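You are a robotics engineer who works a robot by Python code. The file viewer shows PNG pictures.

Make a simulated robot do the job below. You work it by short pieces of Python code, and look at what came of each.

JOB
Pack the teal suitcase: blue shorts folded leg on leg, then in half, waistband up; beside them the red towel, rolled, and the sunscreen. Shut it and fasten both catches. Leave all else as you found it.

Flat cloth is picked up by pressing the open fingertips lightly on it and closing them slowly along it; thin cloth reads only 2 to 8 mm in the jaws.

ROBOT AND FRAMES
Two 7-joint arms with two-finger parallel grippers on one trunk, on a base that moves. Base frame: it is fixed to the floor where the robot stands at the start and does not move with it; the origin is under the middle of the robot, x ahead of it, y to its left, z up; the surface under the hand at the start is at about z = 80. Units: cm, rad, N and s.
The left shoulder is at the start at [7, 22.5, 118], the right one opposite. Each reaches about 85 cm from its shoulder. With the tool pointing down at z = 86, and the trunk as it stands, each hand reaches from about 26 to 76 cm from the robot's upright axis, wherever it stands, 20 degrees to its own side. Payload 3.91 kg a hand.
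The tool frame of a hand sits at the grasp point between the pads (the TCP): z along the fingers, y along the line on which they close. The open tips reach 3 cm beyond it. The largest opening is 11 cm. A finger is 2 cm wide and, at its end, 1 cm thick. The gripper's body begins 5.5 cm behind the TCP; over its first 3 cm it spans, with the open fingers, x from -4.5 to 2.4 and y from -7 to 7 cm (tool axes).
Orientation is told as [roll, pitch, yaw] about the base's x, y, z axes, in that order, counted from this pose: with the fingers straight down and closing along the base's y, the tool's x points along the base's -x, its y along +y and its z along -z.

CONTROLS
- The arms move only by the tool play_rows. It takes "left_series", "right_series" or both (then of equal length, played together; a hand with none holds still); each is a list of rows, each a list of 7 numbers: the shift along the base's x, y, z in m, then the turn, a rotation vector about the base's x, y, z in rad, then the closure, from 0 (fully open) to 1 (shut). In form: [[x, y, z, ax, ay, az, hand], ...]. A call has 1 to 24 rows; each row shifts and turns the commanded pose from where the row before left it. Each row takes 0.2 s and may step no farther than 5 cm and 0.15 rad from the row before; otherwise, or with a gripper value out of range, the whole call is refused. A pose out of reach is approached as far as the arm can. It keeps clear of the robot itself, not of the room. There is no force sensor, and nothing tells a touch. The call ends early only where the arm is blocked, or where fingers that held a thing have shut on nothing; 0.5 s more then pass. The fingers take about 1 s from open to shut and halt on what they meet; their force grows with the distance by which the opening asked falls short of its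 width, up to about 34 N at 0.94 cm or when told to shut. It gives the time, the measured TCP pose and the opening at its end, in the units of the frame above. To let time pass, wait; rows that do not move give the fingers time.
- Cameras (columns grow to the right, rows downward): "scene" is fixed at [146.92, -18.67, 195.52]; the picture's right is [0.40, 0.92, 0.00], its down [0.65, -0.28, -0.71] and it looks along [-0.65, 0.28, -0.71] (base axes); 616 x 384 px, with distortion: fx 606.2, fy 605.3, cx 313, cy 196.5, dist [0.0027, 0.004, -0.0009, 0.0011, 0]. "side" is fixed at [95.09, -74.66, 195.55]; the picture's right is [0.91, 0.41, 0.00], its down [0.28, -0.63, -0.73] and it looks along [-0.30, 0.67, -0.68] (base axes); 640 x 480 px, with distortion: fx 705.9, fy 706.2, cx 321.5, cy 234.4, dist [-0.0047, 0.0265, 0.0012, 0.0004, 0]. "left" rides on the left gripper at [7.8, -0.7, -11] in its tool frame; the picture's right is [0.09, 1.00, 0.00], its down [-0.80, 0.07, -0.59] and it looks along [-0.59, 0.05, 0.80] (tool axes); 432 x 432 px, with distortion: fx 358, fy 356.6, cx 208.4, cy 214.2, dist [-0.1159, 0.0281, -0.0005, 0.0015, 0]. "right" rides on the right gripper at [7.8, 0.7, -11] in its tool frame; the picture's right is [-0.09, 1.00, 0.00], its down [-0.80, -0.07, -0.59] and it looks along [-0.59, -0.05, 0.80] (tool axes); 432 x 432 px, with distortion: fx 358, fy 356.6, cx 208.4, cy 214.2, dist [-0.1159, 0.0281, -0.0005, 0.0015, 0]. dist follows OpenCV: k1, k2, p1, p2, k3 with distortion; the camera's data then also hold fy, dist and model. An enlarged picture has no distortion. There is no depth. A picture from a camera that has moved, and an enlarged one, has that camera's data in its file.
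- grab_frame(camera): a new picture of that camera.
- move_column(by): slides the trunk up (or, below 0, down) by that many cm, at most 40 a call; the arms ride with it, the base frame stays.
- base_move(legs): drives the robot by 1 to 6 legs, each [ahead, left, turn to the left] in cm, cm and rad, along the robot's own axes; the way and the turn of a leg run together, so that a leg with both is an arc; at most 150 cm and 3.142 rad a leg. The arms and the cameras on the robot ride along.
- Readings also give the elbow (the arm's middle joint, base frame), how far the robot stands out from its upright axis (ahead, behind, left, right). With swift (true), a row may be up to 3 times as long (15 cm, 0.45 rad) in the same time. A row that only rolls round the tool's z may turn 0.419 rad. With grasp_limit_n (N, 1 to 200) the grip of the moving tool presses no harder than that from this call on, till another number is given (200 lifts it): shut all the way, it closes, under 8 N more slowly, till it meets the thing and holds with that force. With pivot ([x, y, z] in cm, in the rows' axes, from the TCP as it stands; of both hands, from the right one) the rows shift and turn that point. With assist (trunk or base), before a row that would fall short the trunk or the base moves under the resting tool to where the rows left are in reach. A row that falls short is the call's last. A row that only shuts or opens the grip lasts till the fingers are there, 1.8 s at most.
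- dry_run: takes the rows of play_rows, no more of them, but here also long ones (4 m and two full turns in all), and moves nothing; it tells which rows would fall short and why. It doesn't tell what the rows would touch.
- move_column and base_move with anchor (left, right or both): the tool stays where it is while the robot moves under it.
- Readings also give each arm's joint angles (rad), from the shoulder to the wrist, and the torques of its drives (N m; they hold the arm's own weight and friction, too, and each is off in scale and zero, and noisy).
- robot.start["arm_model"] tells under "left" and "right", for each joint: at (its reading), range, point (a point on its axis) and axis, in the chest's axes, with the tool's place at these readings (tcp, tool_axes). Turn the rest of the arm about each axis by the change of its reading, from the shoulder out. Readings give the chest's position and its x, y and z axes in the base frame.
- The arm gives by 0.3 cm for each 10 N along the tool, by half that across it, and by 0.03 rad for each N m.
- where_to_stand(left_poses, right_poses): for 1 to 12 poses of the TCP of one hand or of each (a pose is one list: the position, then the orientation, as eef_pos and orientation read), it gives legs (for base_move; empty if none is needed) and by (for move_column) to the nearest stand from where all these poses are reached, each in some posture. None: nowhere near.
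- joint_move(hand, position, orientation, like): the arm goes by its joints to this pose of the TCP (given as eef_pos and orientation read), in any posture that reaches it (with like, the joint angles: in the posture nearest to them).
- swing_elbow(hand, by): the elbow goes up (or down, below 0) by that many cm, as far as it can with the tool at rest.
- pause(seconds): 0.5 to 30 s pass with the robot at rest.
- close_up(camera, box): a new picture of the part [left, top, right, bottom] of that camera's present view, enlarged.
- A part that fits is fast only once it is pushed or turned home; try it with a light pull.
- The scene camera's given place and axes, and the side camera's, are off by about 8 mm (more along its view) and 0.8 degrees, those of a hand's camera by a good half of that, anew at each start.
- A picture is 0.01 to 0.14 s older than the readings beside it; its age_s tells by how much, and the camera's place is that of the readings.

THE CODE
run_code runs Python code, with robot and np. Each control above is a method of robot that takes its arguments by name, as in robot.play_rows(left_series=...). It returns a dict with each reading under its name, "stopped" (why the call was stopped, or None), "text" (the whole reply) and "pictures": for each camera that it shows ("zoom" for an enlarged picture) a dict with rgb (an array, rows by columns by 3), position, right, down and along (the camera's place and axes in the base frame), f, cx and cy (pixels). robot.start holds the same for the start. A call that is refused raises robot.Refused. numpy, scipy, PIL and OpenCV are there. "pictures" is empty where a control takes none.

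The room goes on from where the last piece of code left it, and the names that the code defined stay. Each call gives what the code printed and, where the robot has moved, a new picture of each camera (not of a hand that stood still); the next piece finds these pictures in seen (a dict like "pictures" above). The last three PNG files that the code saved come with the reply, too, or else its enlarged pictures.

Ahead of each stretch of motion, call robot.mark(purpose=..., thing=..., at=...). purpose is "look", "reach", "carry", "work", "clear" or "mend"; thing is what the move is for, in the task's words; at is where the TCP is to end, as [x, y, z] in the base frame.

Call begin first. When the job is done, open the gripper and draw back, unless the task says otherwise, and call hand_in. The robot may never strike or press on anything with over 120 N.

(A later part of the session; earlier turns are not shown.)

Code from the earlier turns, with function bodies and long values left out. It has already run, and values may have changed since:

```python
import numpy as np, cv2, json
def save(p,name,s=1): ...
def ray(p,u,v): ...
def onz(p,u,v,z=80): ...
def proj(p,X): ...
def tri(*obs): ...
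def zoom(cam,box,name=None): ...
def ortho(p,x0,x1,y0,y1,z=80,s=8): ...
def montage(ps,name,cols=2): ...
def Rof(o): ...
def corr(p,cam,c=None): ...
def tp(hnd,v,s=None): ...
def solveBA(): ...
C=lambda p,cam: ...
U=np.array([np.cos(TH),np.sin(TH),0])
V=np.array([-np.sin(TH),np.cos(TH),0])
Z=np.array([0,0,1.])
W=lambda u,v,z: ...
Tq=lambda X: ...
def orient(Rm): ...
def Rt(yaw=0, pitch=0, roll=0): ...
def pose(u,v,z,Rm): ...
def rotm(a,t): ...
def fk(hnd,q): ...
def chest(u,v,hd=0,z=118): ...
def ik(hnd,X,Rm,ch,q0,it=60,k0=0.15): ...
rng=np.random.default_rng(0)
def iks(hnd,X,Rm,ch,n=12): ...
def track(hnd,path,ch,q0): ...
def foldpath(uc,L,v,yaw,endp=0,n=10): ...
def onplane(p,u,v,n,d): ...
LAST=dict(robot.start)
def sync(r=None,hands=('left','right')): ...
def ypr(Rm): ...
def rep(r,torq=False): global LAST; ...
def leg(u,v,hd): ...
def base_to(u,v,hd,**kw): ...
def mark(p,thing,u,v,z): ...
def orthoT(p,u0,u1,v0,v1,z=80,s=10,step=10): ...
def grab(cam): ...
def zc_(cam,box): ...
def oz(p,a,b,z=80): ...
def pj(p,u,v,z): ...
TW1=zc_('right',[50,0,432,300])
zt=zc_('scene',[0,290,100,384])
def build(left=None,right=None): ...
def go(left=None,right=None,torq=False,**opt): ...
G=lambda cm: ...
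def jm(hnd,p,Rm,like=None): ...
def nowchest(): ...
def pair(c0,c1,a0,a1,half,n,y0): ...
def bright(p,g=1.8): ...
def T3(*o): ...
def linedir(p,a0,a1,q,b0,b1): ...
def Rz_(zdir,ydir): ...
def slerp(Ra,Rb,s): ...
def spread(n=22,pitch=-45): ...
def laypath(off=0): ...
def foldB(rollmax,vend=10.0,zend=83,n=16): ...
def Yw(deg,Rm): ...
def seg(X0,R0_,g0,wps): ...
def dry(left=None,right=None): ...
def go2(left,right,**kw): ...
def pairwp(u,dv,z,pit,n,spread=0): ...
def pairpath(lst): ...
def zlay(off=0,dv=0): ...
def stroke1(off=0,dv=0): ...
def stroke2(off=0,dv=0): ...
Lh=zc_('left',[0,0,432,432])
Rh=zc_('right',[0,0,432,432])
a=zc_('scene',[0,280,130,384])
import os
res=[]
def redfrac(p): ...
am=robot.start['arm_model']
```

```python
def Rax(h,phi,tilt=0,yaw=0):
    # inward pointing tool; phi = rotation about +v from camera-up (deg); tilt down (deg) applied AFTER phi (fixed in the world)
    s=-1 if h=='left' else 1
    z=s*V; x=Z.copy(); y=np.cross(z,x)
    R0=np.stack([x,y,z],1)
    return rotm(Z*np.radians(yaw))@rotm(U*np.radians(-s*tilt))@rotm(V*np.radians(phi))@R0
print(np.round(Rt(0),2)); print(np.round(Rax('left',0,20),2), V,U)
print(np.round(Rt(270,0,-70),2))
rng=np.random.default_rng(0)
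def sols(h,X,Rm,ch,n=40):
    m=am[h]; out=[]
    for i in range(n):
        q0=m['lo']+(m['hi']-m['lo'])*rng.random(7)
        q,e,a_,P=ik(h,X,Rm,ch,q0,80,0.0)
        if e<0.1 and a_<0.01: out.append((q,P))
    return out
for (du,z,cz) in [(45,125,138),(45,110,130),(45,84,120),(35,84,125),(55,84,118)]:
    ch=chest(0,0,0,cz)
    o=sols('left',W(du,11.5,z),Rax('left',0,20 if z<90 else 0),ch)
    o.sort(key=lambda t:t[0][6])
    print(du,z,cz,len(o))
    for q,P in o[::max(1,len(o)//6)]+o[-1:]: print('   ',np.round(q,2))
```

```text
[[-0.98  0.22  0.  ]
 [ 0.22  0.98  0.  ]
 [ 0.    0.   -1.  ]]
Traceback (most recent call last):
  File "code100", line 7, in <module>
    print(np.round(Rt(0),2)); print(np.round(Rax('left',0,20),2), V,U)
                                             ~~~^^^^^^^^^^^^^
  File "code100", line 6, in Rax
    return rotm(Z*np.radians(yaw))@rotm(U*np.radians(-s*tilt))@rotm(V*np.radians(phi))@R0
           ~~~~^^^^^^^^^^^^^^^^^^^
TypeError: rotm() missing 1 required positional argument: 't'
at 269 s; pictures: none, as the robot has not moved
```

```python
def Rax(h,phi,tilt=0,yaw=0):
    s=-1 if h=='left' else 1
    z=s*V; x=Z.copy(); y=np.cross(z,x)
    R0=np.stack([x,y,z],1)
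    return rotm(Z,np.radians(yaw))@rotm(U,np.radians(-s*tilt))@rotm(V,np.radians(phi))@R0
print(np.round(Rax('left',0,20),2), V,U)
print(np.round(Rt(270,0,-70),2))
rng=np.random.default_rng(0)
def sols(h,X,Rm,ch,n=40):
    m=am[h]; out=[]
    for i in range(n):
        q0=m['lo']+(m['hi']-m['lo'])*rng.random(7)
        q,e,a_,P=ik(h,X,Rm,ch,q0,80,0.0)
        if e<0.1 and a_<0.01: out.append((q,P))
    return out
for (du,z,cz) in [(45,125,138),(45,110,130),(45,84,120),(35,84,125),(55,84,118)]:
    ch=chest(0,0,0,cz)
    o=sols('left',W(du,11.5,z),Rax('left',0,20 if z<90 else 0),ch)
    o.sort(key=lambda t:t[0][6])
    print(du,z,cz,len(o))
    for q,P in o[::max(1,len(o)//6)]+o[-1:]: print('   ',np.round(q,2))
```

```text
[[-0.07 -0.98 -0.2 ]
 [-0.33  0.22 -0.92]
 [ 0.94 -0.   -0.34]] [0.22 0.98 0.  ] [ 0.98 -0.22  0.  ]
[[ 0.07  0.98 -0.2 ]
 [ 0.33 -0.22 -0.92]
 [-0.94  0.   -0.34]]
45 125 138 12
    [ 0.34  0.69 -0.09  1.82 -1.29  0.64 -2.48]
    [ 0.41  1.   -0.4   1.89 -0.81  0.82 -2.29]
    [ 0.76  1.23 -0.97  1.93 -0.31  0.9  -2.05]
    [ 1.17  1.28 -1.49  1.94 -0.04  0.91 -1.92]
    [ 1.79  1.21 -2.27  1.93  0.37  0.89 -1.72]
    [ 1.91  1.15 -2.45  1.92  0.51  0.88 -1.66]
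    [-1.13  2.07  0.51  1.91  0.68  0.85 -1.57]
45 110 130 11
    [ 0.28  0.58 -0.07  1.67 -1.44  0.57 -2.75]
    [ 0.3   0.79 -0.29  1.73 -1.14  0.73 -2.63]
    [ 0.46  1.04 -0.68  1.8  -0.67  0.88 -2.4 ]
    [ 0.47  1.06 -0.7   1.8  -0.64  0.89 -2.39]
    [ 0.51  1.08 -0.77  1.81 -0.58  0.9  -2.36]
    [ 0.52  1.09 -0.79  1.81 -0.55  0.9  -2.35]
    [ 0.63  1.14 -0.96  1.82 -0.41  0.92 -2.27]
    [ 1.38  1.18 -1.97  1.83  0.25  0.93 -1.92]
    [ 1.42  1.17 -2.02  1.83  0.28  0.93 -1.91]
    [ 1.49  1.15 -2.12  1.82  0.36  0.93 -1.87]
    [ 1.58  1.12 -2.25  1.82  0.46  0.91 -1.81]
    [ 1.58  1.12 -2.25  1.82  0.46  0.91 -1.81]
45 84 120 8
    [ 0.35  0.7  -0.48  1.46 -1.26  0.41 -2.97]
    [ 0.48  0.86 -0.78  1.52 -1.    0.56 -2.83]
    [ 0.73  0.99 -1.22  1.58 -0.65  0.69 -2.63]
    [ 0.78  1.   -1.29  1.59 -0.6   0.7  -2.6 ]
    [ 1.36  0.96 -2.17  1.62  0.08  0.77 -2.19]
    [ 1.36  0.96 -2.18  1.62  0.09  0.77 -2.19]
    [ 1.37  0.96 -2.19  1.62  0.1   0.77 -2.18]
    [ 1.49  0.89 -2.41  1.61  0.32  0.75 -2.05]
    [ 1.49  0.89 -2.41  1.61  0.32  0.75 -2.05]
35 84 125 11
    [ 0.12  0.96 -0.69  1.72 -0.86  0.52 -2.92]
    [ 0.12  0.96 -0.69  1.72 -0.86  0.52 -2.92]
    [ 0.14  0.98 -0.74  1.72 -0.82  0.53 -2.9 ]
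    [ 0.2   1.01 -0.83  1.73 -0.75  0.55 -2.87]
    [ 0.22  1.03 -0.87  1.73 -0.72  0.56 -2.85]
    [ 0.3   1.06 -0.99  1.74 -0.64  0.59 -2.81]
    [ 0.34  1.07 -1.04  1.75 -0.6   0.59 -2.79]
    [ 0.77  1.13 -1.63  1.77 -0.26  0.65 -2.6 ]
    [ 1.25  1.04 -2.29  1.78  0.17  0.66 -2.37]
    [ 1.3   1.01 -2.38  1.77  0.23  0.65 -2.34]
    [ 1.32  1.   -2.42  1.77  0.27  0.65 -2.32]
    [ 1.32  1.   -2.42  1.77  0.27  0.65 -2.32]
55 84 118 9
    [ 0.88  0.66 -1.02  1.07 -1.11  0.7  -2.91]
    [ 1.02  0.76 -1.38  1.18 -0.74  0.86 -2.63]
    [ 1.04  0.76 -1.41  1.19 -0.7   0.87 -2.6 ]
    [ 1.09  0.78 -1.53  1.22 -0.57  0.9  -2.51]
    [ 1.4   0.74 -2.19  1.26  0.26  0.94 -1.92]
    [ 1.43  0.71 -2.29  1.24  0.4   0.92 -1.82]
    [ 1.45  0.68 -2.35  1.23  0.49  0.91 -1.75]
    [ 1.47  0.66 -2.41  1.21  0.58  0.89 -1.69]
    [ 1.47  0.65 -2.44  1.21  0.61  0.89 -1.66]
    [ 1.47  0.65 -2.44  1.21  0.61  0.89 -1.66]
at 269 s; pictures: none, as the robot has not moved
```

```python
def spinrange(h,du,dv,z,cz,tilt=0,yaw=0):
    ch=chest(0,0,0,cz); X=W(du,dv,z)
    q0=np.array([.75,1.0,-1.2,1.7,-.5,.7,-2.5])
    q,e,a_,P=ik(h,X,Rax(h,0,tilt,yaw),ch,q0,100)
    if e>0.1: return None
    out=[]
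    for sg in (-1,1):
        qq=q.copy(); phi=0
        while abs(phi)<600:
            q2,e,a_,P=ik(h,X,Rax(h,phi+sg*5,tilt,yaw),ch,qq,25)
            if e>0.15 or a_>0.01 or np.abs(q2-qq).max()>0.6: break
            qq=q2; phi+=sg*5
        out.append((phi,np.round(qq,2).tolist()))
    return out
for (du,z,cz,tilt) in [(45,125,138,0),(38,125,138,0),(32,120,138,0),(45,110,130,0),(45,100,130,0),(35,100,130,0),(45,84,120,20),(35,84,125,20),(55,84,118,20)]:
    print(du,z,cz,tilt,spinrange('left',du,11.5,z,cz,tilt))
print(LAST["left joints allow a turn about the tool's z of"],LAST["right joints allow a turn about the tool's z of"])
```

```text
45 125 138 0 [(-75, [1.91, 1.16, -2.44, 1.92, 0.5, 0.88, -2.97]), (315, [0.34, 0.57, 0.02, 1.79, -1.45, 0.55, 2.97])]
38 125 138 0 [(-55, [0.88, 1.47, -1.27, 2.18, -0.05, 0.86, -2.95]), (310, [0.07, 0.61, 0.17, 2.08, -1.38, 0.6, 2.97])]
32 120 138 0 [(-40, [0.35, 1.56, -0.97, 2.28, -0.01, 0.85, -2.9]), (295, [0.15, 1.55, -0.77, 2.28, -0.02, 0.85, 2.95])]
45 110 130 0 [(-75, [1.75, 1.0, -2.55, 1.79, 0.75, 0.86, -2.97]), (325, [0.28, 0.67, -0.17, 1.69, -1.31, 0.64, 2.97])]
45 100 130 0 [(-75, [1.4, 0.84, -2.47, 1.5, 0.96, 0.88, -2.96]), (345, [0.3, 0.6, -0.3, 1.39, -1.4, 0.65, 2.97])]
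35 100 130 0 [(-50, [1.43, 1.1, -2.49, 1.88, 0.59, 0.87, -2.97]), (340, [-0.12, 0.74, -0.16, 1.8, -1.22, 0.68, 2.97])]
45 84 120 20 [(-55, [1.52, 0.86, -2.47, 1.61, 0.38, 0.74, -2.97]), (345, [0.29, 0.56, -0.27, 1.4, -1.44, 0.25, 2.97])]
35 84 125 20 [(-40, [1.37, 0.96, -2.51, 1.77, 0.35, 0.64, -2.97]), (350, [-0.07, 0.63, -0.21, 1.63, -1.32, 0.27, 2.97])]
55 84 118 20 [(-80, [1.49, 0.6, -2.53, 1.18, 0.76, 0.85, -2.95]), (350, [0.76, 0.51, -0.62, 0.91, -1.43, 0.42, 2.97])]
[4.363, -2.269] [0.175, -0.873]
at 269 s; pictures: none, as the robot has not moved
```

```python
w=[((57,-52,101),Rt(91,-28),G(5),8)]
dry(right=w)
mark('reach','red towel',57,-52,101)
go(right=w)
R2=zc_('right',[0,0,432,300]); save(R2,'R2.png',2)
```

```text
every row is in reach
L uvz [ 67.74 -14.53 103.97] ypr [-89.2 -10.    0.1] gap 5.02 err [0.02 0.07 0.  ] q [ 1.47  0.28 -1.67  1.19 -1.3  -0.18  0.89] elb [ 45.   7. 135.]
R uvz [ 56.97 -52.01 101.  ] ypr [ 91.  -27.9  -0.1] gap 4.99 err [-0.03 -0.01  0.  ] q [ 0.   -0.08  0.51  1.97 -1.17 -1.4  -0.9 ] elb [ 18. -43. 108.]
t 270.8 base [  8.91 -22.05] 1.0 chest z 138.05
at 271 s; pictures: scene, right, side, R2.png
```

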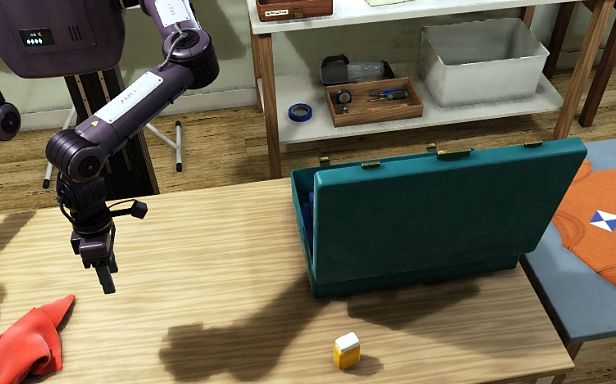

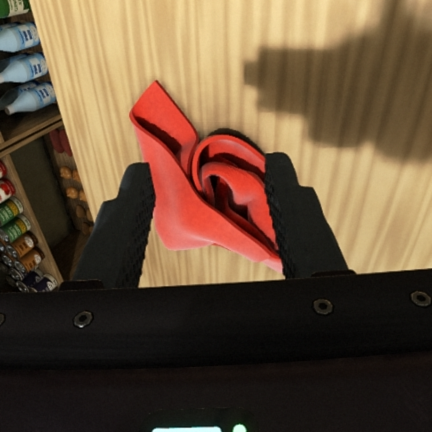

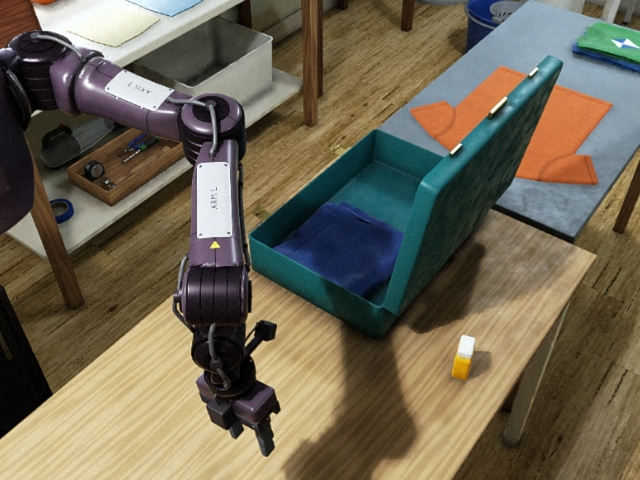

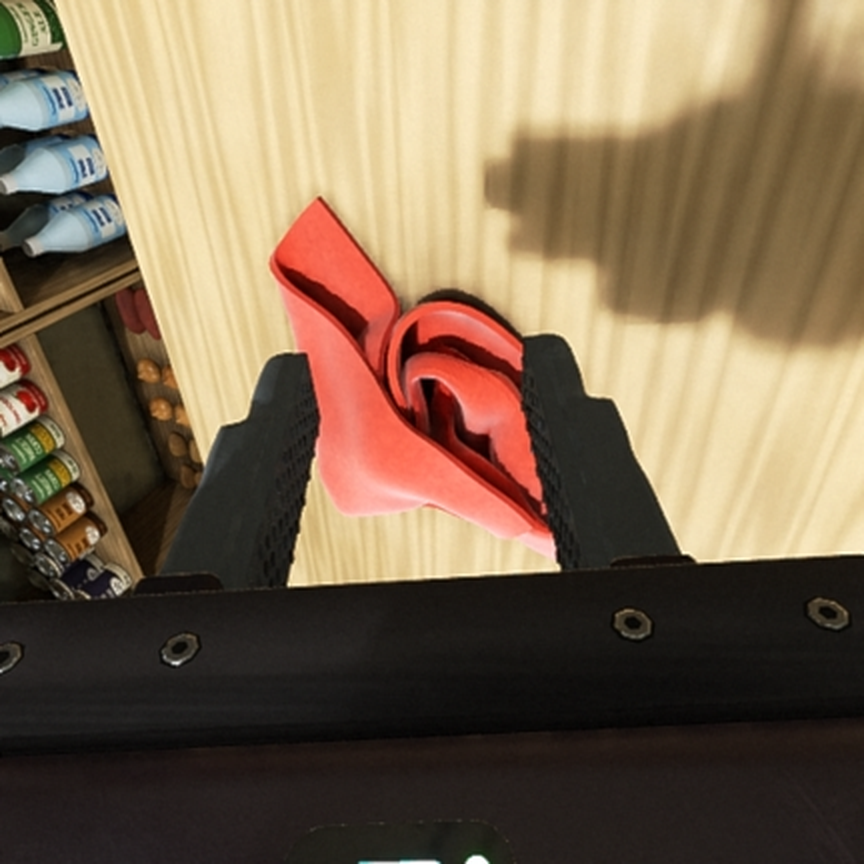

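```python
R3=zc_('right',[115,70,315,280]); save(R3,'R3.png',2)
print('C on table',oz(R2,320/2,197/2,80.4), 'bend', oz(R2,273/2,265/2,80.6),oz(R2,273/2,265/2,82), 'long',oz(R2,398/2,305/2,80.4))
def ray(p,x,y,s=2):
    d=np.array(p['along'])+np.array(p['right'])*(x/s-p['cx'])/p['f']+np.array(p['down'])*(y/s-p['cy'])/p['f']
    return np.array(p['position'],float),d/np.linalg.norm(d)
def curve3(p1,pts1,p2,pts2,s1=2,s2=2):
    P2=np.array(pts2,float); t=np.linspace(0,len(P2)-1,200); Q=np.stack([np.interp(t,range(len(P2)),P2[:,i]) for i in (0,1)],1)
    for x,y in pts1:
        o1,d1=ray(p1,x,y,s1); best=None
        for q in Q:
            o2,d2=ray(p2,*q,s2); n=np.cross(d1,d2); dist=abs((o2-o1)@n)/np.linalg.norm(n)
            if best is None or dist<best[0]:
                tt=np.linalg.lstsq(np.stack([d1,-d2],1),o2-o1,rcond=None)[0]; best=(dist,o1+tt[0]*d1,q)
        print((x,y),np.round(Tq(best[1]),1),round(best[0],2),np.round(best[2]))
print('short edge near A'); curve3(Rh,[(709,168),(660,124),(612,80),(565,47),(520,17)],a,[(263,200),(215,240),(150,288),(78,348),(30,405),(0,455)])
print('long edge near A'); curve3(Rh,[(709,168),(680,195),(650,218),(612,237)],a,[(263,200),(320,232),(365,275),(400,320),(425,365),(445,430),(458,520)])
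```

```text
C on table [ 73.89 -49.99  80.4 ] bend [ 78.02 -45.75  80.6 ] [ 76.76 -46.42  82.  ] long [ 69.57 -44.32  80.4 ]
short edge near A
(709, 168) [ 59.2 -35.3  85.7] 0.33 [263. 200.]
(660, 124) [ 61.4 -37.   85.9] 0.02 [195. 255.]
(612, 80) [ 63.4 -38.7  86.2] 0.02 [119. 314.]
(565, 47) [ 65.2 -39.9  86.5] 0.01 [ 62. 367.]
(520, 17) [ 66.9 -40.9  86.3] 0.01 [ 17. 427.]
long edge near A
(709, 168) [ 59.2 -35.3  85.7] 0.33 [263. 200.]
(680, 195) [ 60.4 -34.7  87.1] 0.26 [263. 200.]
(650, 218) [ 61.6 -34.2  88.3] 0.05 [263. 200.]
(612, 237) [ 62.6 -32.1  84.9] 0.0 [371. 283.]
at 271 s; pictures: R3.png
```

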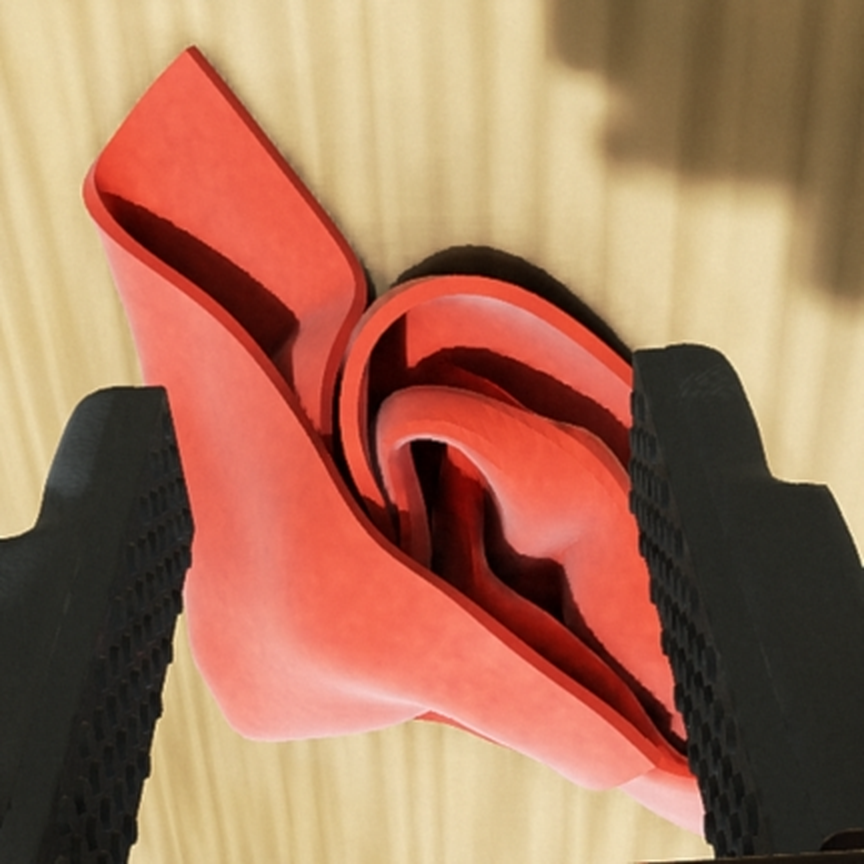

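```python
Cc=oz(R3,192/2,50/2,80.45); Cl=oz(R3,345/2,262/2,80.45); Cs=oz(R3,100/2,160/2,80.5)
lh=(Cl-Cc); lh[2]=0; print(np.linalg.norm(lh)); lh/=np.linalg.norm(lh)
sh=(Cs-Cc); sh[2]=0; print(np.linalg.norm(sh)); sh/=np.linalg.norm(sh)
print(Cc,lh,sh,np.degrees(np.arccos(lh@sh)))
print('upper edge'); 
for x,y in [(86,190),(110,235),(160,275),(235,330),(300,410),(380,540)]:
    print([np.round([(oz(R3,x/2,y/2,z)-Cc)@sh,(oz(R3,x/2,y/2,z)-Cc)@lh],1) for z in (81.5,82.5,83.5,85)])
yawC=np.degrees(np.arctan2(lh[1],lh[0])); print('yaw',yawC)
for cz in (138,130,124,120):
    q,e,a_,P=ik('right',W(74.5,-48.5,83.1),Rt(yawC),chest(8.9,-22.05,1,cz),np.array(LAST['right_joint angles']),100)
    print(cz,np.round(q,2),round(e,2))
```

```text
3.1845819802414805
2.4363048842940764
[ 76.83 -50.36  80.45] [-0.59  0.8   0.  ] [0.78 0.63 0.  ] 87.54505307933917
upper edge
[array([2. , 0.5]), array([1.1, 0.7]), array([0.1, 1. ]), array([-1.4,  1.3])]
[array([2.2, 1.1]), array([1.2, 1.3]), array([0.2, 1.5]), array([-1.2,  1.8])]
[array([1.9, 1.9]), array([1. , 2.1]), array([-0. ,  2.3]), array([-1.4,  2.5])]
[array([1.5, 3. ]), array([0.5, 3.2]), array([-0.4,  3.3]), array([-1.8,  3.6])]
[array([1.4, 4.3]), array([0.5, 4.4]), array([-0.5,  4.5]), array([-1.9,  4.7])]
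[array([1.7, 6.3]), array([0.8, 6.3]), array([-0.2,  6.3]), array([-1.6,  6.4])]
yaw 126.49270135656907
138 [ 0.74  0.04  0.1   0.47  0.09 -1.23 -2.38] 4.01
130 [ 0.91  0.15 -0.06  0.39 -0.51 -1.27 -1.78] 0.0
124 [ 0.94  0.19 -0.03  0.51 -0.91 -1.4  -1.43] 0.0
120 [ 0.95  0.17  0.1   0.6  -1.04 -1.55 -1.35] 0.0
at 271 s; pictures: none, as the robot has not moved
```

```python
def onz(p,x,y,z,s=2):
    o,d=ray(p,x,y,s); return Tq(o+d*(z-o[2])/d[2])
print(onz(R2,320,197,80.45),onz(R3,192,48,80.45),oz(R2,320,197,80.45),oz(R3,192,48,80.45))
print({k:R2[k] for k in R2 if k!='rgb'}); print({k:R3[k] for k in R3 if k!='rgb'})
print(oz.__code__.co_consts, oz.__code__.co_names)
```

```text
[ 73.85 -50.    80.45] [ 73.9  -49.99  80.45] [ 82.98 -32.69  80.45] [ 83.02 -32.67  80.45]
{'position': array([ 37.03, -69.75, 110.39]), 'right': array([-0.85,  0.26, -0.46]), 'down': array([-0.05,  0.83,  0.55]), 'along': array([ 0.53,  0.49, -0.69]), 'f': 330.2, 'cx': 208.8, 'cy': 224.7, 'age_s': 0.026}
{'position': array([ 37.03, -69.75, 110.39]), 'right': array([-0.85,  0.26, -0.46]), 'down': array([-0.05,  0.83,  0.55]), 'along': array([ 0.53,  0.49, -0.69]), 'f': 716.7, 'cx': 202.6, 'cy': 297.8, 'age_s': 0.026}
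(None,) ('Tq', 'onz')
at 271 s; pictures: none, as the robot has not moved
```

```python
import cv2
def ray(p,x,y,s=1):
    x=x/s; y=y/s; f=p['f']; fy=p.get('fy',f)
    if p.get('dist') is not None:
        K=np.array([[f,0,p['cx']],[0,fy,p['cy']],[0,0,1.]])
        xn,yn=cv2.undistortPoints(np.array([[[x,y]]],float),K,np.array(p['dist'],float))[0,0]
    else: xn,yn=(x-p['cx'])/f,(y-p['cy'])/fy
    d=np.array(p['along'])+np.array(p['right'])*xn+np.array(p['down'])*yn
    return np.array(p['position'],float),d/np.linalg.norm(d)
def onz(p,x,y,z=80):
    o,d=ray(p,x,y); return o+d*(z-o[2])/d[2]
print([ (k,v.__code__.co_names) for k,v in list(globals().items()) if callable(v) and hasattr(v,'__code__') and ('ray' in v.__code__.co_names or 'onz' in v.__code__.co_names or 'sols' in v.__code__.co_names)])
print('tip',T3((Rh,780,279,2),(Lh,91,385,2),(a,565,115,2)))
Cc=oz(R3,192/2,50/2,80.45); Cl=oz(R3,345/2,262/2,80.45); Cs=oz(R3,100/2,160/2,80.5)
lh=(Cl-Cc); lh[2]=0; print(np.linalg.norm(lh)); lh/=np.linalg.norm(lh)
sh=(Cs-Cc); sh[2]=0; print(np.linalg.norm(sh)); sh/=np.linalg.norm(sh)
print(Cc,lh,sh,np.degrees(np.arccos(lh@sh)))
for x,y in [(86,190),(110,235),(160,275),(235,330),(300,410),(380,540)]:
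    print([np.round([(oz(R3,x/2,y/2,z)-Cc)@sh,(oz(R3,x/2,y/2,z)-Cc)@lh],1) for z in (81.5,82.5,83.5,85)])
yawC=np.degrees(np.arctan2(lh[1],lh[0])); print('yaw',yawC)
```

```text
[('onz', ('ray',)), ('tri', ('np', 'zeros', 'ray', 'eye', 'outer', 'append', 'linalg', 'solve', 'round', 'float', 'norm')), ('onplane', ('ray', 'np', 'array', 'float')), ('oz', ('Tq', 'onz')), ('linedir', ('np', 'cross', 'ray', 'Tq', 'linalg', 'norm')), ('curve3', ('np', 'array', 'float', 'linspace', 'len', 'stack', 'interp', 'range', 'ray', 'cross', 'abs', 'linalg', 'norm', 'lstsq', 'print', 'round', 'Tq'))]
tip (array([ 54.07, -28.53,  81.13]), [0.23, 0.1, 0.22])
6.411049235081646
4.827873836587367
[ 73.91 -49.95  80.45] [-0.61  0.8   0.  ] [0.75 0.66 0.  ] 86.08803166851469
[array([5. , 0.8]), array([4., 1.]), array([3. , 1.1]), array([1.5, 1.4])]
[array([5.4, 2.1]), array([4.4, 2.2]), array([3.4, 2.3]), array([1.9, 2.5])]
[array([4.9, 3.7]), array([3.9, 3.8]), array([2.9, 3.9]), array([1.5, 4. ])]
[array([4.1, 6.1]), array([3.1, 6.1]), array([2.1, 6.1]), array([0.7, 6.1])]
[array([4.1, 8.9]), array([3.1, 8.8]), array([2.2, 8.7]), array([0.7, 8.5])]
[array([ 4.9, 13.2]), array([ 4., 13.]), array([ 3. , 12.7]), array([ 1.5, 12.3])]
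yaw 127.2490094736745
at 271 s; pictures: none, as the robot has not moved
```

```python
def D3(d): return d[0]*U+d[1]*V+d[2]*Z
lh2=np.array([np.cos(np.radians(128.5)),np.sin(np.radians(128.5)),0]); sh2=np.array([lh2[1],-lh2[0],0])
def Rxz(x,z):
    z=np.array(z,float); z/=np.linalg.norm(z); x=np.array(x,float); x=x-(x@z)*z; x/=np.linalg.norm(x); return np.stack([x,np.cross(z,x),z],1)
RC=Rxz(-D3(lh2),-Z*np.cos(np.radians(3))+D3(sh2)*np.sin(np.radians(3)))
print(np.round(RC,2),np.round(Rt(128.5),2))
def PC(s,l,z): 
    p=Cc+s*sh2+l*lh2; p[2]=z; return p
mark('reach','red towel',*PC(0.5,1.15,87))
r=robot.move_column(by=-16,anchor='both'); sync(r); rep(r)
w=[(PC(-0.5,0.5,94),RC,G(5),8),(PC(0.4,1.15,86.5),RC,G(5),4)]
dry(right=w)
```

```text
[[ 0.44 -0.9   0.05]
 [-0.9  -0.44  0.02]
 [-0.   -0.05 -1.  ]] [[ 0.44 -0.9   0.  ]
 [-0.9  -0.44  0.  ]
 [ 0.    0.   -1.  ]]
L uvz [ 67.67 -14.57 104.07] ypr [-89.2 -10.1   0.1] gap 5.02 err [0. 0. 0.] q [ 1.49  0.28 -1.66  1.2  -1.33 -0.18  0.91] elb [ 45.   7. 134.]
R uvz [ 56.95 -52.03 101.07] ypr [ 91.  -27.9  -0.1] gap 4.99 err [0. 0. 0.] q [ 0.07 -0.18  0.59  2.   -1.22 -1.48 -0.95] elb [ 20. -40. 107.]
t 271.8 base [  8.91 -22.05] 1.0 chest z 136.67
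every row is in reach
at 272 s; pictures: scene, side
```

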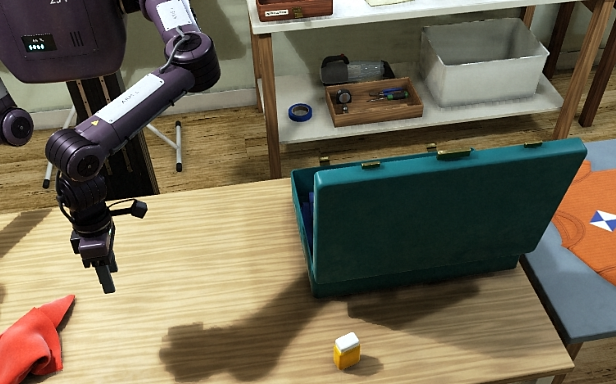

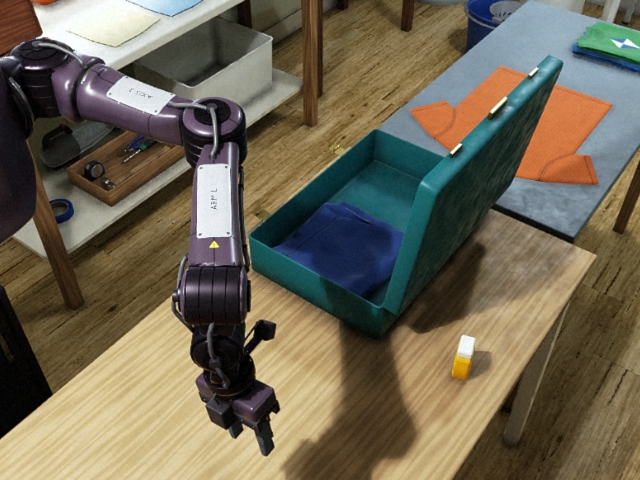

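```python
print(r['stopped'])
w=[(PC(0.2,1.0,101),RC,G(5),6)]
dry(right=w)
go(right=w)
r=robot.move_column(by=-13); sync(r); rep(r)
R4=zc_('right',[100,60,330,290]); save(R4,'R4.png',2)
```

```text
None
right hand would fall short: row 1, 2, 3, 4, 5, 6 (row 1: the arm would meet the robot's body; short by 2.1 cm and 0.105 rad; another posture of the arm reaches the last pose; with assist the robot looks for a place from which the rows are in reach)
time_s: 272.4
left_eef_pos: [62.92, -29.0, 103.98]
left_orientation: [0.175, 0.0, -1.777]
left_finger_gap: 5.02
left_joint angles: [1.489, 0.283, -1.655, 1.203, -1.332, -0.178, 0.906]
left_joint torques: [18.14, 1.04, 10.28, -0.22, 0.0, -0.23, 0.04]
left_elbow: [45.1, -2.6, 134.1]
right_eef_pos: [45.04, -63.22, 100.96]
right_orientation: [-0.468, 0.01, 1.393]
right_finger_gap: 4.99
right_joint angles: [0.117, -0.199, 0.607, 1.957, -1.239, -1.52, -0.993]
right_joint torques: [8.63, 1.17, -1.69, 8.07, 0.27, 0.3, -0.07]
right_elbow: [12.1, -43.51, 107.4]
right hand out of reach, approached as far as the arm can: row 1 (row 1: the arm would meet the robot's body; short by 2.1 cm and 0.105 rad)
right joints allow a turn about the tool's z of: [0.0, -2.269]
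trunk travel left (down, up): [-86.2, 7.8]
robot x, y, heading: [3.89, -23.46, -0.203]
stands out: [64.0, 26.0, 36.0, 41.0]
chest position: [4.39, -23.91, 136.67]
chest axes: [[0.9796, -0.2008, -0.0045], [0.2008, 0.9796, 0.0004], [0.0044, -0.0013, 1.0]]
L uvz [ 67.73 -14.58 103.98] ypr [-89.2 -10.    0.1] gap 5.02 err [ 0.06 -0.01 -0.09] q [ 1.49  0.28 -1.66  1.2  -1.33 -0.18  0.91] elb [ 45.   7. 134.]
R uvz [ 57.75 -51.87 100.96] ypr [ 92.7 -26.8   0.6] gap 4.99 err [0. 0. 0.] q [ 0.12 -0.2   0.61  1.96 -1.24 -1.52 -0.99] elb [ 21. -40. 107.]
t 272.4 base [  8.91 -22.05] 1.0 chest z 136.67
L uvz [ 67.61 -14.5   91.05] ypr [-89.2 -10.1   0.1] gap 5.02 err [0. 0. 0.] q [ 1.49  0.29 -1.66  1.21 -1.33 -0.17  0.91] elb [ 45.   7. 121.]
R uvz [ 57.62 -51.88  88.1 ] ypr [ 92.7 -27.    0.5] gap 4.99 err [0. 0. 0.] q [ 0.12 -0.2   0.62  1.96 -1.26 -1.52 -0.98] elb [ 21. -40.  94.]
t 274.6 base [  8.91 -22.05] 1.0 chest z 123.67
at 275 s; pictures: scene, right, left, side, R4.png
```

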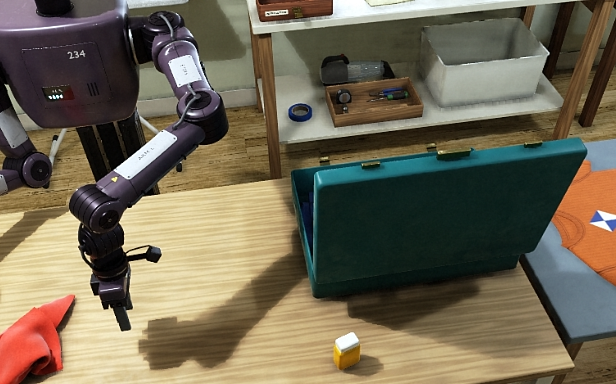

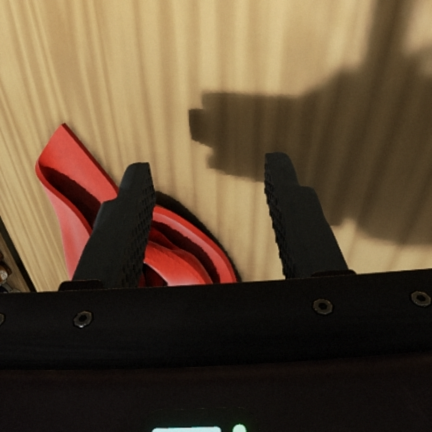

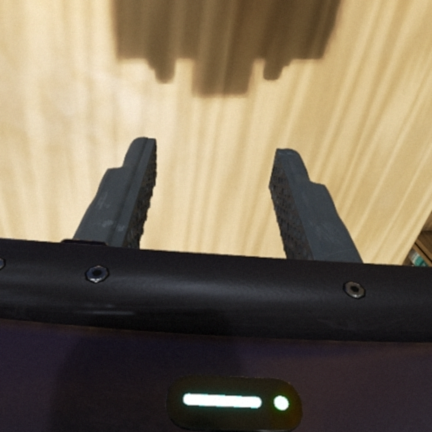

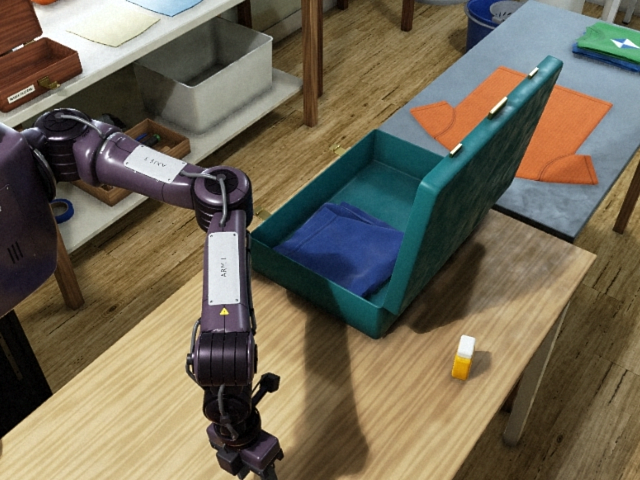

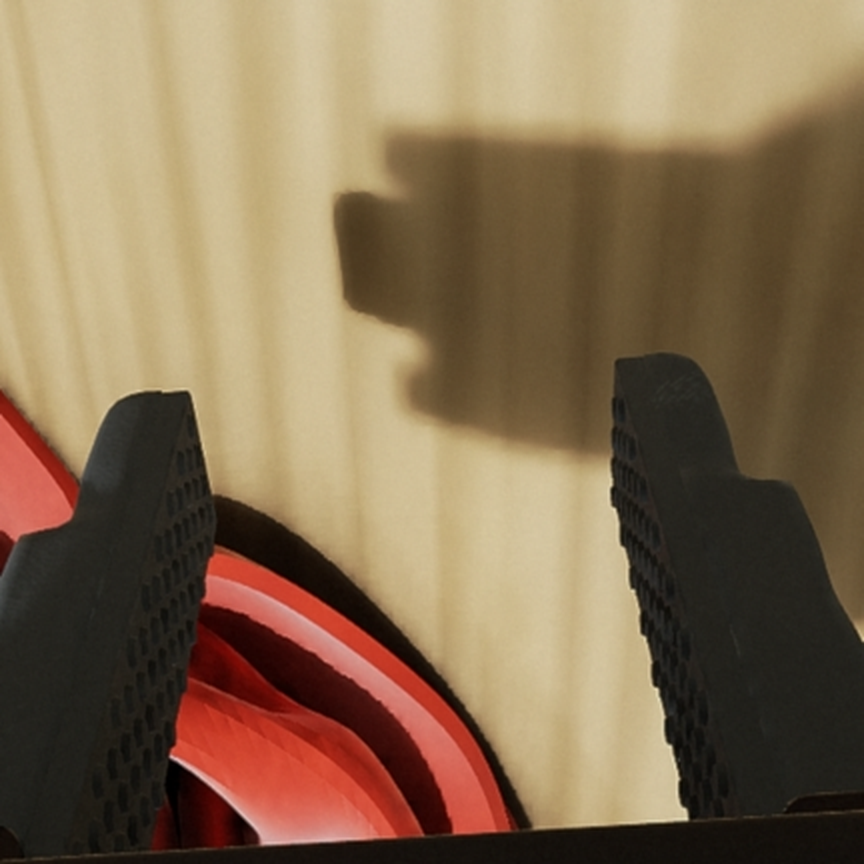

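```python
import io,contextlib
def dtxt(left=None,right=None):
    f=io.StringIO()
    with contextlib.redirect_stdout(f): dry(left=left,right=right)
    return f.getvalue()
def gd(left=None,right=None,**kw):
    t=dtxt(left,right)
    if 'fall short' in t: print(t); raise RuntimeError('dry run falls short; nothing moved')
    return go(left=left,right=right,**kw)
print(dtxt(right=[(PC(0.2,1.0,89),RC,G(5),7)]))
print(dtxt(right=[((65,-54,89),Rt(95,-25),G(5),3),(PC(0.2,1.0,88),RC,G(5),6),(PC(1.3,1.15,83.1),RC,G(5),3)]))
for q0 in ([1.5,0.5,-1.8,1.2,-1.3,0.1,0],[1,0.6,-1,1,-1.3,-0.5,-0.5]):
    q,e,a_,P=ik('right',W(*PC(0.3,1.1,88)),RC,nowchest(),np.array(q0,float),100); print(np.round(q,2),e)
```

```text
right hand would fall short: row 1, 2, 3, 4, 5, 6, 7 (row 1: the arm would meet the robot's body; short by 2.3 cm and 0.105 rad; another posture of the arm reaches the last pose; with assist the robot looks for a place from which the rows are in reach)

every row is in reach

[ 1.5   0.4  -1.88  0.69 -1.25  0.23 -0.32] 1.7404671430534633e-14
[ 1.49  0.4  -1.85  0.68 -1.26  0.21 -0.33] 9.559374836295625e-14
at 275 s; pictures: scene, side
```

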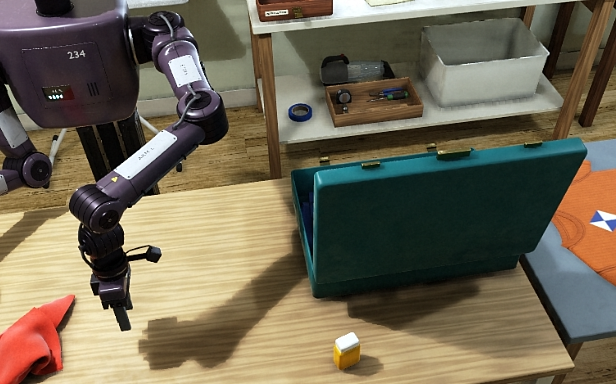

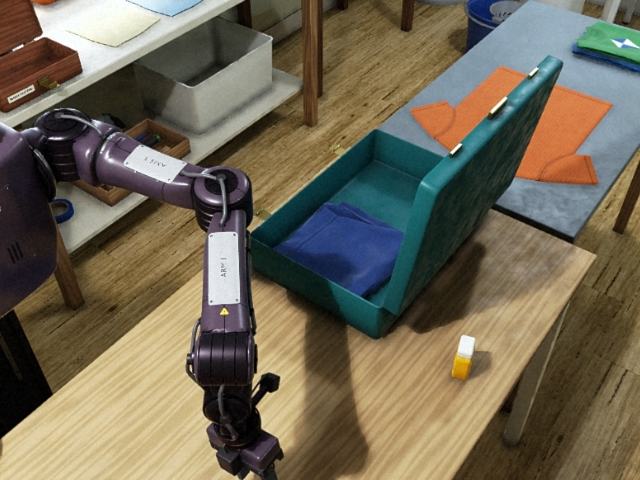

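```python
w=[((65,-54,89),Rt(95,-25),G(5),3),(PC(0.3,1.15,87),RC,G(5),6)]
t=dtxt(right=w+[(PC(1.3,1.15,83.1),RC,G(5),3),((71,-46,100),Rax('right',30,70),1,5),((60,-35,128),Rax('right',0,30),1,8),((55,-33,128),Rax('right',0,0),1,4)])
print(t)
gd(right=w)
R4=zc_('right',[100,60,330,290]); save(R4,'R4.png',2)
```

```text
right hand would fall short: row 11, 12, 13, 14, 15, 16, 17, 18, 19, 20 (row 11: joint 6, 7 at its end (1 is at the shoulder); short by 5.3 cm and 0.593 rad; another posture of the arm reaches the last pose; with assist the robot looks for a place from which the rows are in reach)

L uvz [ 67.7  -14.57  90.99] ypr [-89.2 -10.    0.1] gap 5.02 err [ 0.09 -0.07 -0.06] q [ 1.49  0.29 -1.66  1.21 -1.33 -0.18  0.91] elb [ 45.   7. 121.]
R uvz [ 73.51 -48.83  86.9 ] ypr [128.3  -2.5   1.8] gap 4.99 err [ 0.09  0.03 -0.1 ] q [ 0.82  0.1   0.27  0.84 -1.07 -1.67 -1.42] elb [ 39. -48. 105.]
t 277.6 base [  8.91 -22.05] 1.0 chest z 123.61
at 278 s; pictures: scene, right, side, R4.png
```

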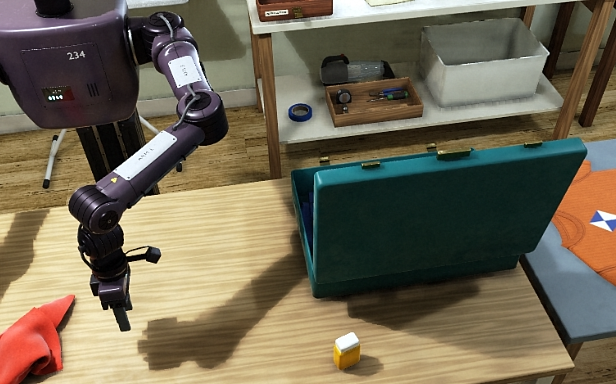

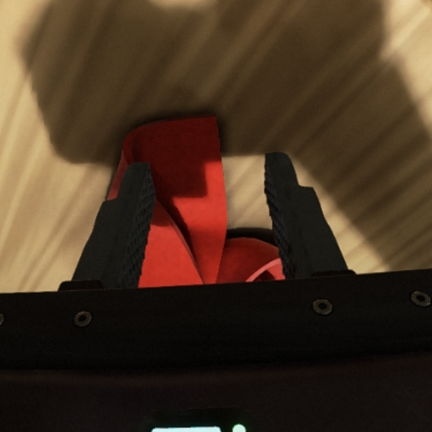

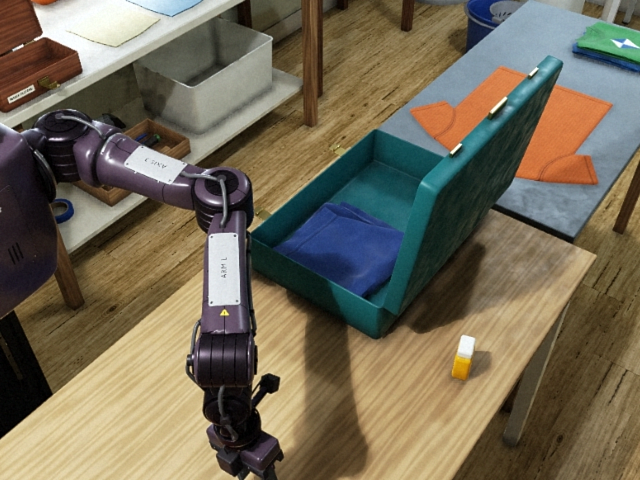

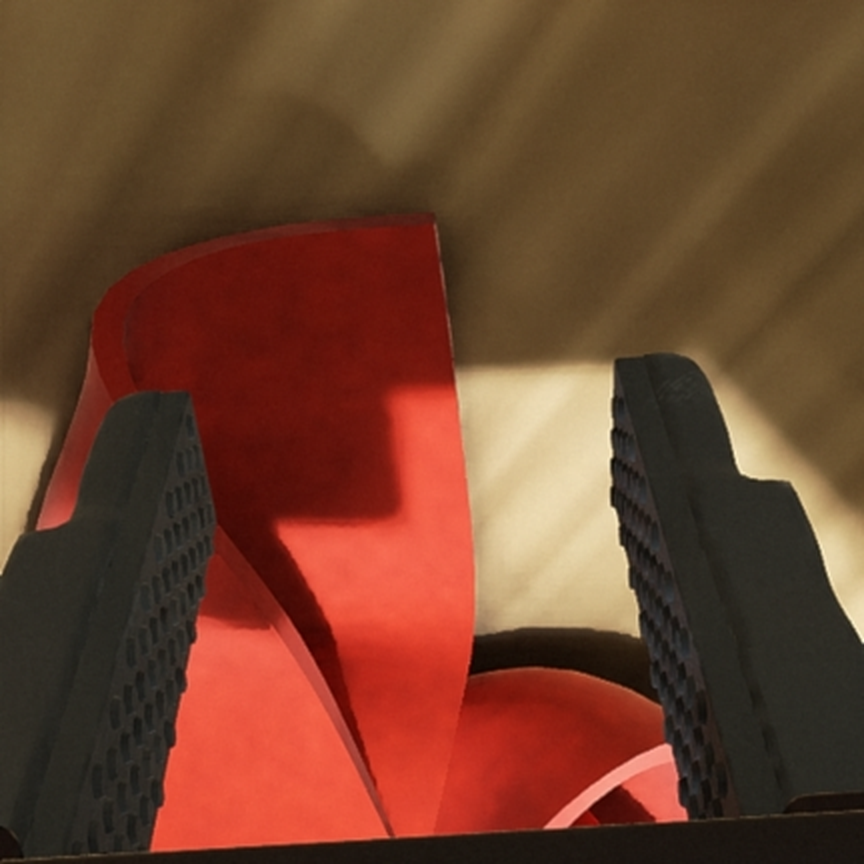

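```python
for x,y in [(434,224),(455,400),(474,600),(300,236),(200,262)]:
    p=oz(R4,x/2,y/2,80.45); print(np.round([(p-Cc)@sh2,(p-Cc)@lh2],2))
print(T3((R4,434,222,2),(R3,192,50,2)))
curve3(R4,[(222,530),(290,625),(340,720)],R3,[(86,190),(110,232),(160,272),(235,328),(300,405),(340,480),(380,535)])
r=robot.swing_elbow(hand='right',by=16); sync(r); rep(r)
```

```text
[ 0.18 -0.05]
[0.07 2.7 ]
[0.01 6.5 ]
[ 2.06 -0.01]
[3.53 0.27]
(array([ 74.06, -49.86,  80.25]), [0.02, 0.02])
(222, 530) [ 74.6 -45.6  83.2] 0.0 [137. 254.]
(290, 625) [ 73.  -44.8  83.4] 0.01 [186. 292.]
(340, 720) [ 71.4 -43.5  83.2] 0.01 [250. 345.]
L uvz [ 67.71 -14.57  90.97] ypr [-89.2 -10.    0.1] gap 5.02 err [0. 0. 0.] q [ 1.49  0.29 -1.66  1.21 -1.33 -0.18  0.91] elb [ 45.   7. 121.]
R uvz [ 73.69 -48.82  87.  ] ypr [128.7  -2.6   1.8] gap 4.99 err [0. 0. 0.] q [ 1.4   0.42 -1.57  0.65 -1.35 -0.02 -0.43] elb [ 44. -55. 119.]
t 280.4 base [  8.91 -22.05] 1.0 chest z 123.58
at 280 s; pictures: scene, side
```

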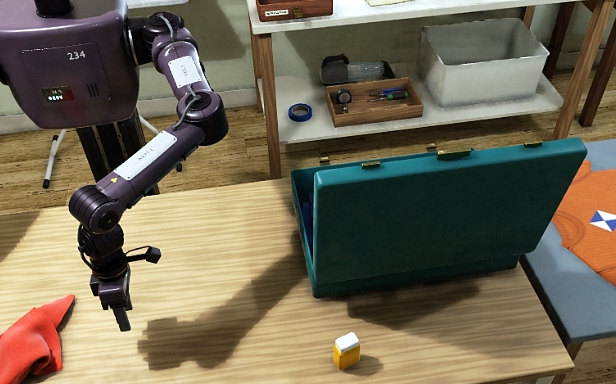

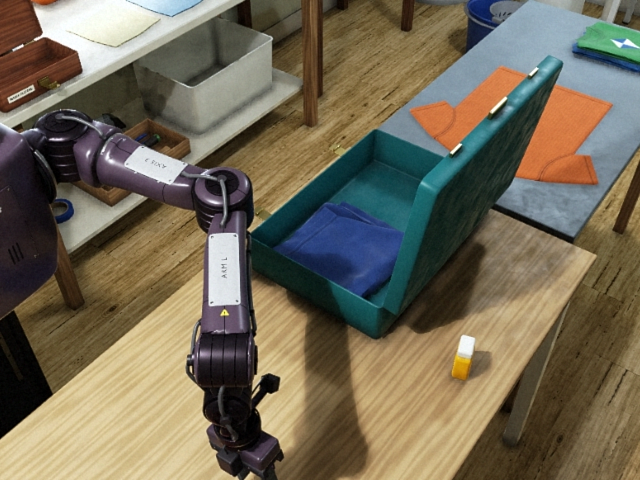

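```python
mark('reach','red towel',*PC(1.0,1.15,83.1))
gd(right=[(PC(0,1.15,84.2),RC,G(5),3),(PC(1.0,1.15,83.7),RC,G(5),2),(PC(1.05,1.15,83.05),RC,G(5),2)],torq=True)
R4=zc_('right',[100,60,330,290]); save(bright(R4,0.6),'R4.png',2)
```

```text
L uvz [ 67.66 -14.55  91.03] ypr [-89.2 -10.1   0.1] gap 5.02 err [-0.05  0.02  0.06] q [ 1.49  0.29 -1.66  1.21 -1.33 -0.18  0.91] elb [ 45.   7. 121.]
   tq [17.79, -0.01, 10.28, -0.41, 0.16, -0.03, -0.03]
R uvz [ 74.05 -48.41  83.2 ] ypr [128.3  -2.7   1.8] gap 4.96 err [ 0.04 -0.02  0.15] q [ 1.34  0.32 -1.6   0.47 -1.27  0.02 -0.5 ] elb [ 45. -52. 117.]
   tq [18.56, 0.47, 3.13, -0.22, 0.33, 0.1, -0.04]
t 282.1 base [  8.91 -22.05] 1.0 chest z 123.6
at 282 s; pictures: scene, right, side, R4.png
```

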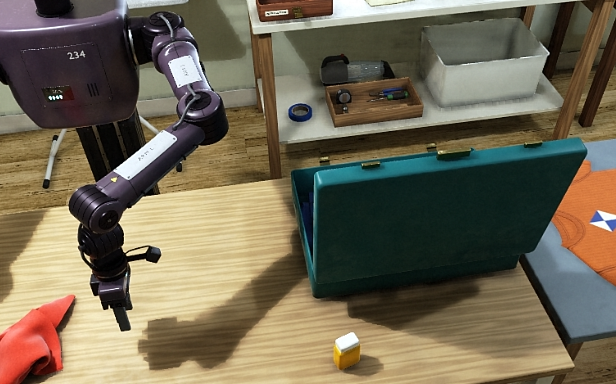

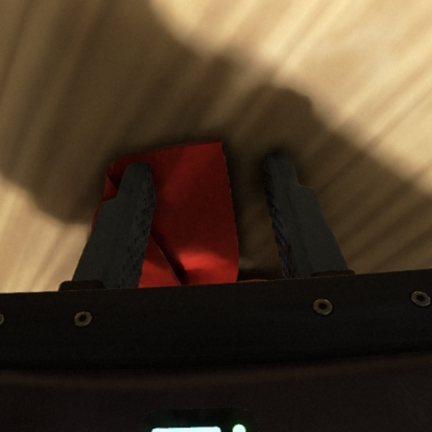

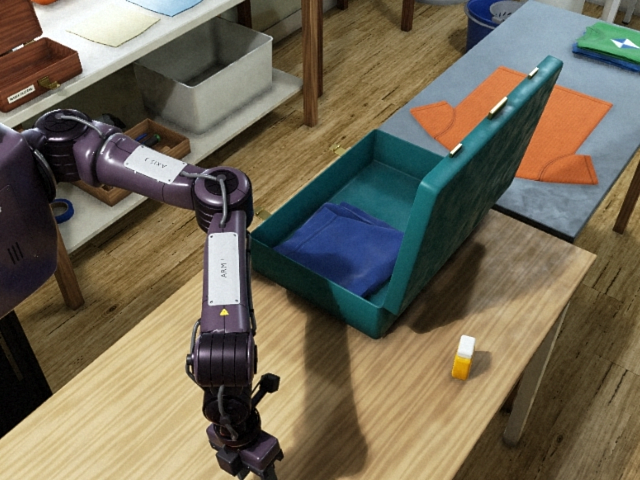

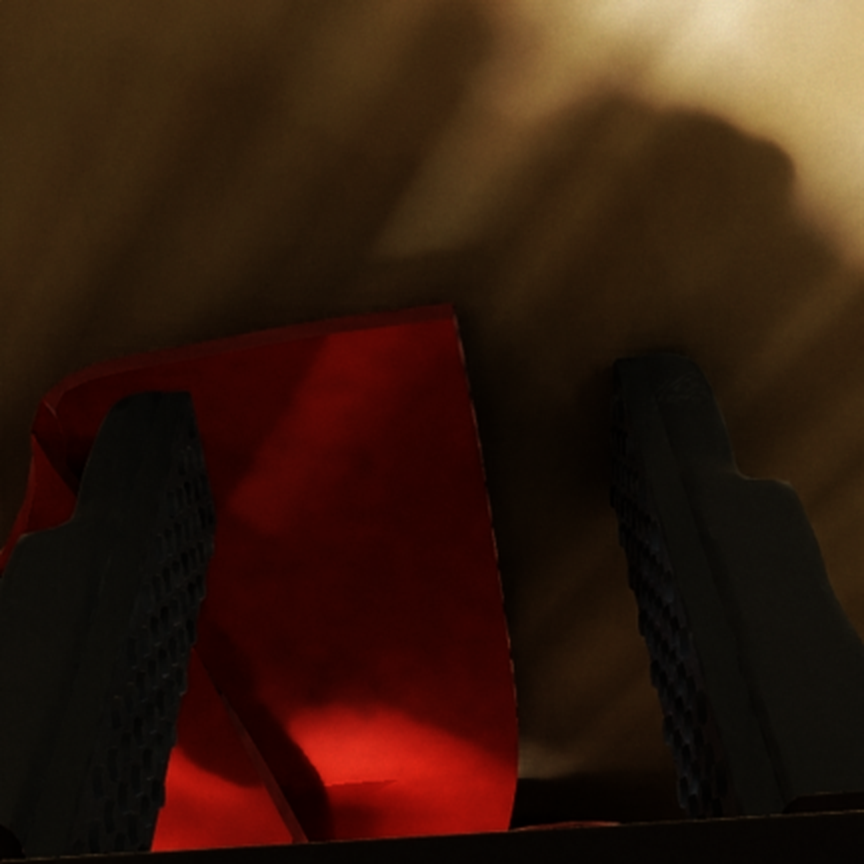

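```python
mark('work','red towel',*PC(3.0,1.15,82.9))
gd(right=[(PC(1.1,1.15,82.9),RC,G(5),1),(PC(3.0,1.15,82.85),RC,G(0.6),9),(None,None,1.0,2)],torq=True)
R4=zc_('right',[100,60,330,290]); save(bright(R4,1.8),'R4.png',2)
```

```text
L uvz [ 67.62 -14.51  90.99] ypr [-89.2 -10.1   0.1] gap 5.02 err [-0.09  0.06  0.02] q [ 1.49  0.28 -1.66  1.2  -1.33 -0.17  0.91] elb [ 45.   7. 121.]
   tq [18.95, 0.12, 10.0, -0.07, 0.04, 0.02, 0.06]
R uvz [ 75.76 -47.22  83.29] ypr [128.4  -2.6   2.1] gap 0.47 err [ 0.22 -0.04  0.44] q [ 1.39  0.12 -2.13  0.26 -1.14  0.52 -0.34] elb [ 46. -46. 117.]
   tq [15.5, 0.46, 1.1, -2.53, 0.34, -0.22, 0.05]
t 284.6 base [  8.91 -22.05] 1.0 chest z 123.65
at 285 s; pictures: scene, right, side, R4.png
```

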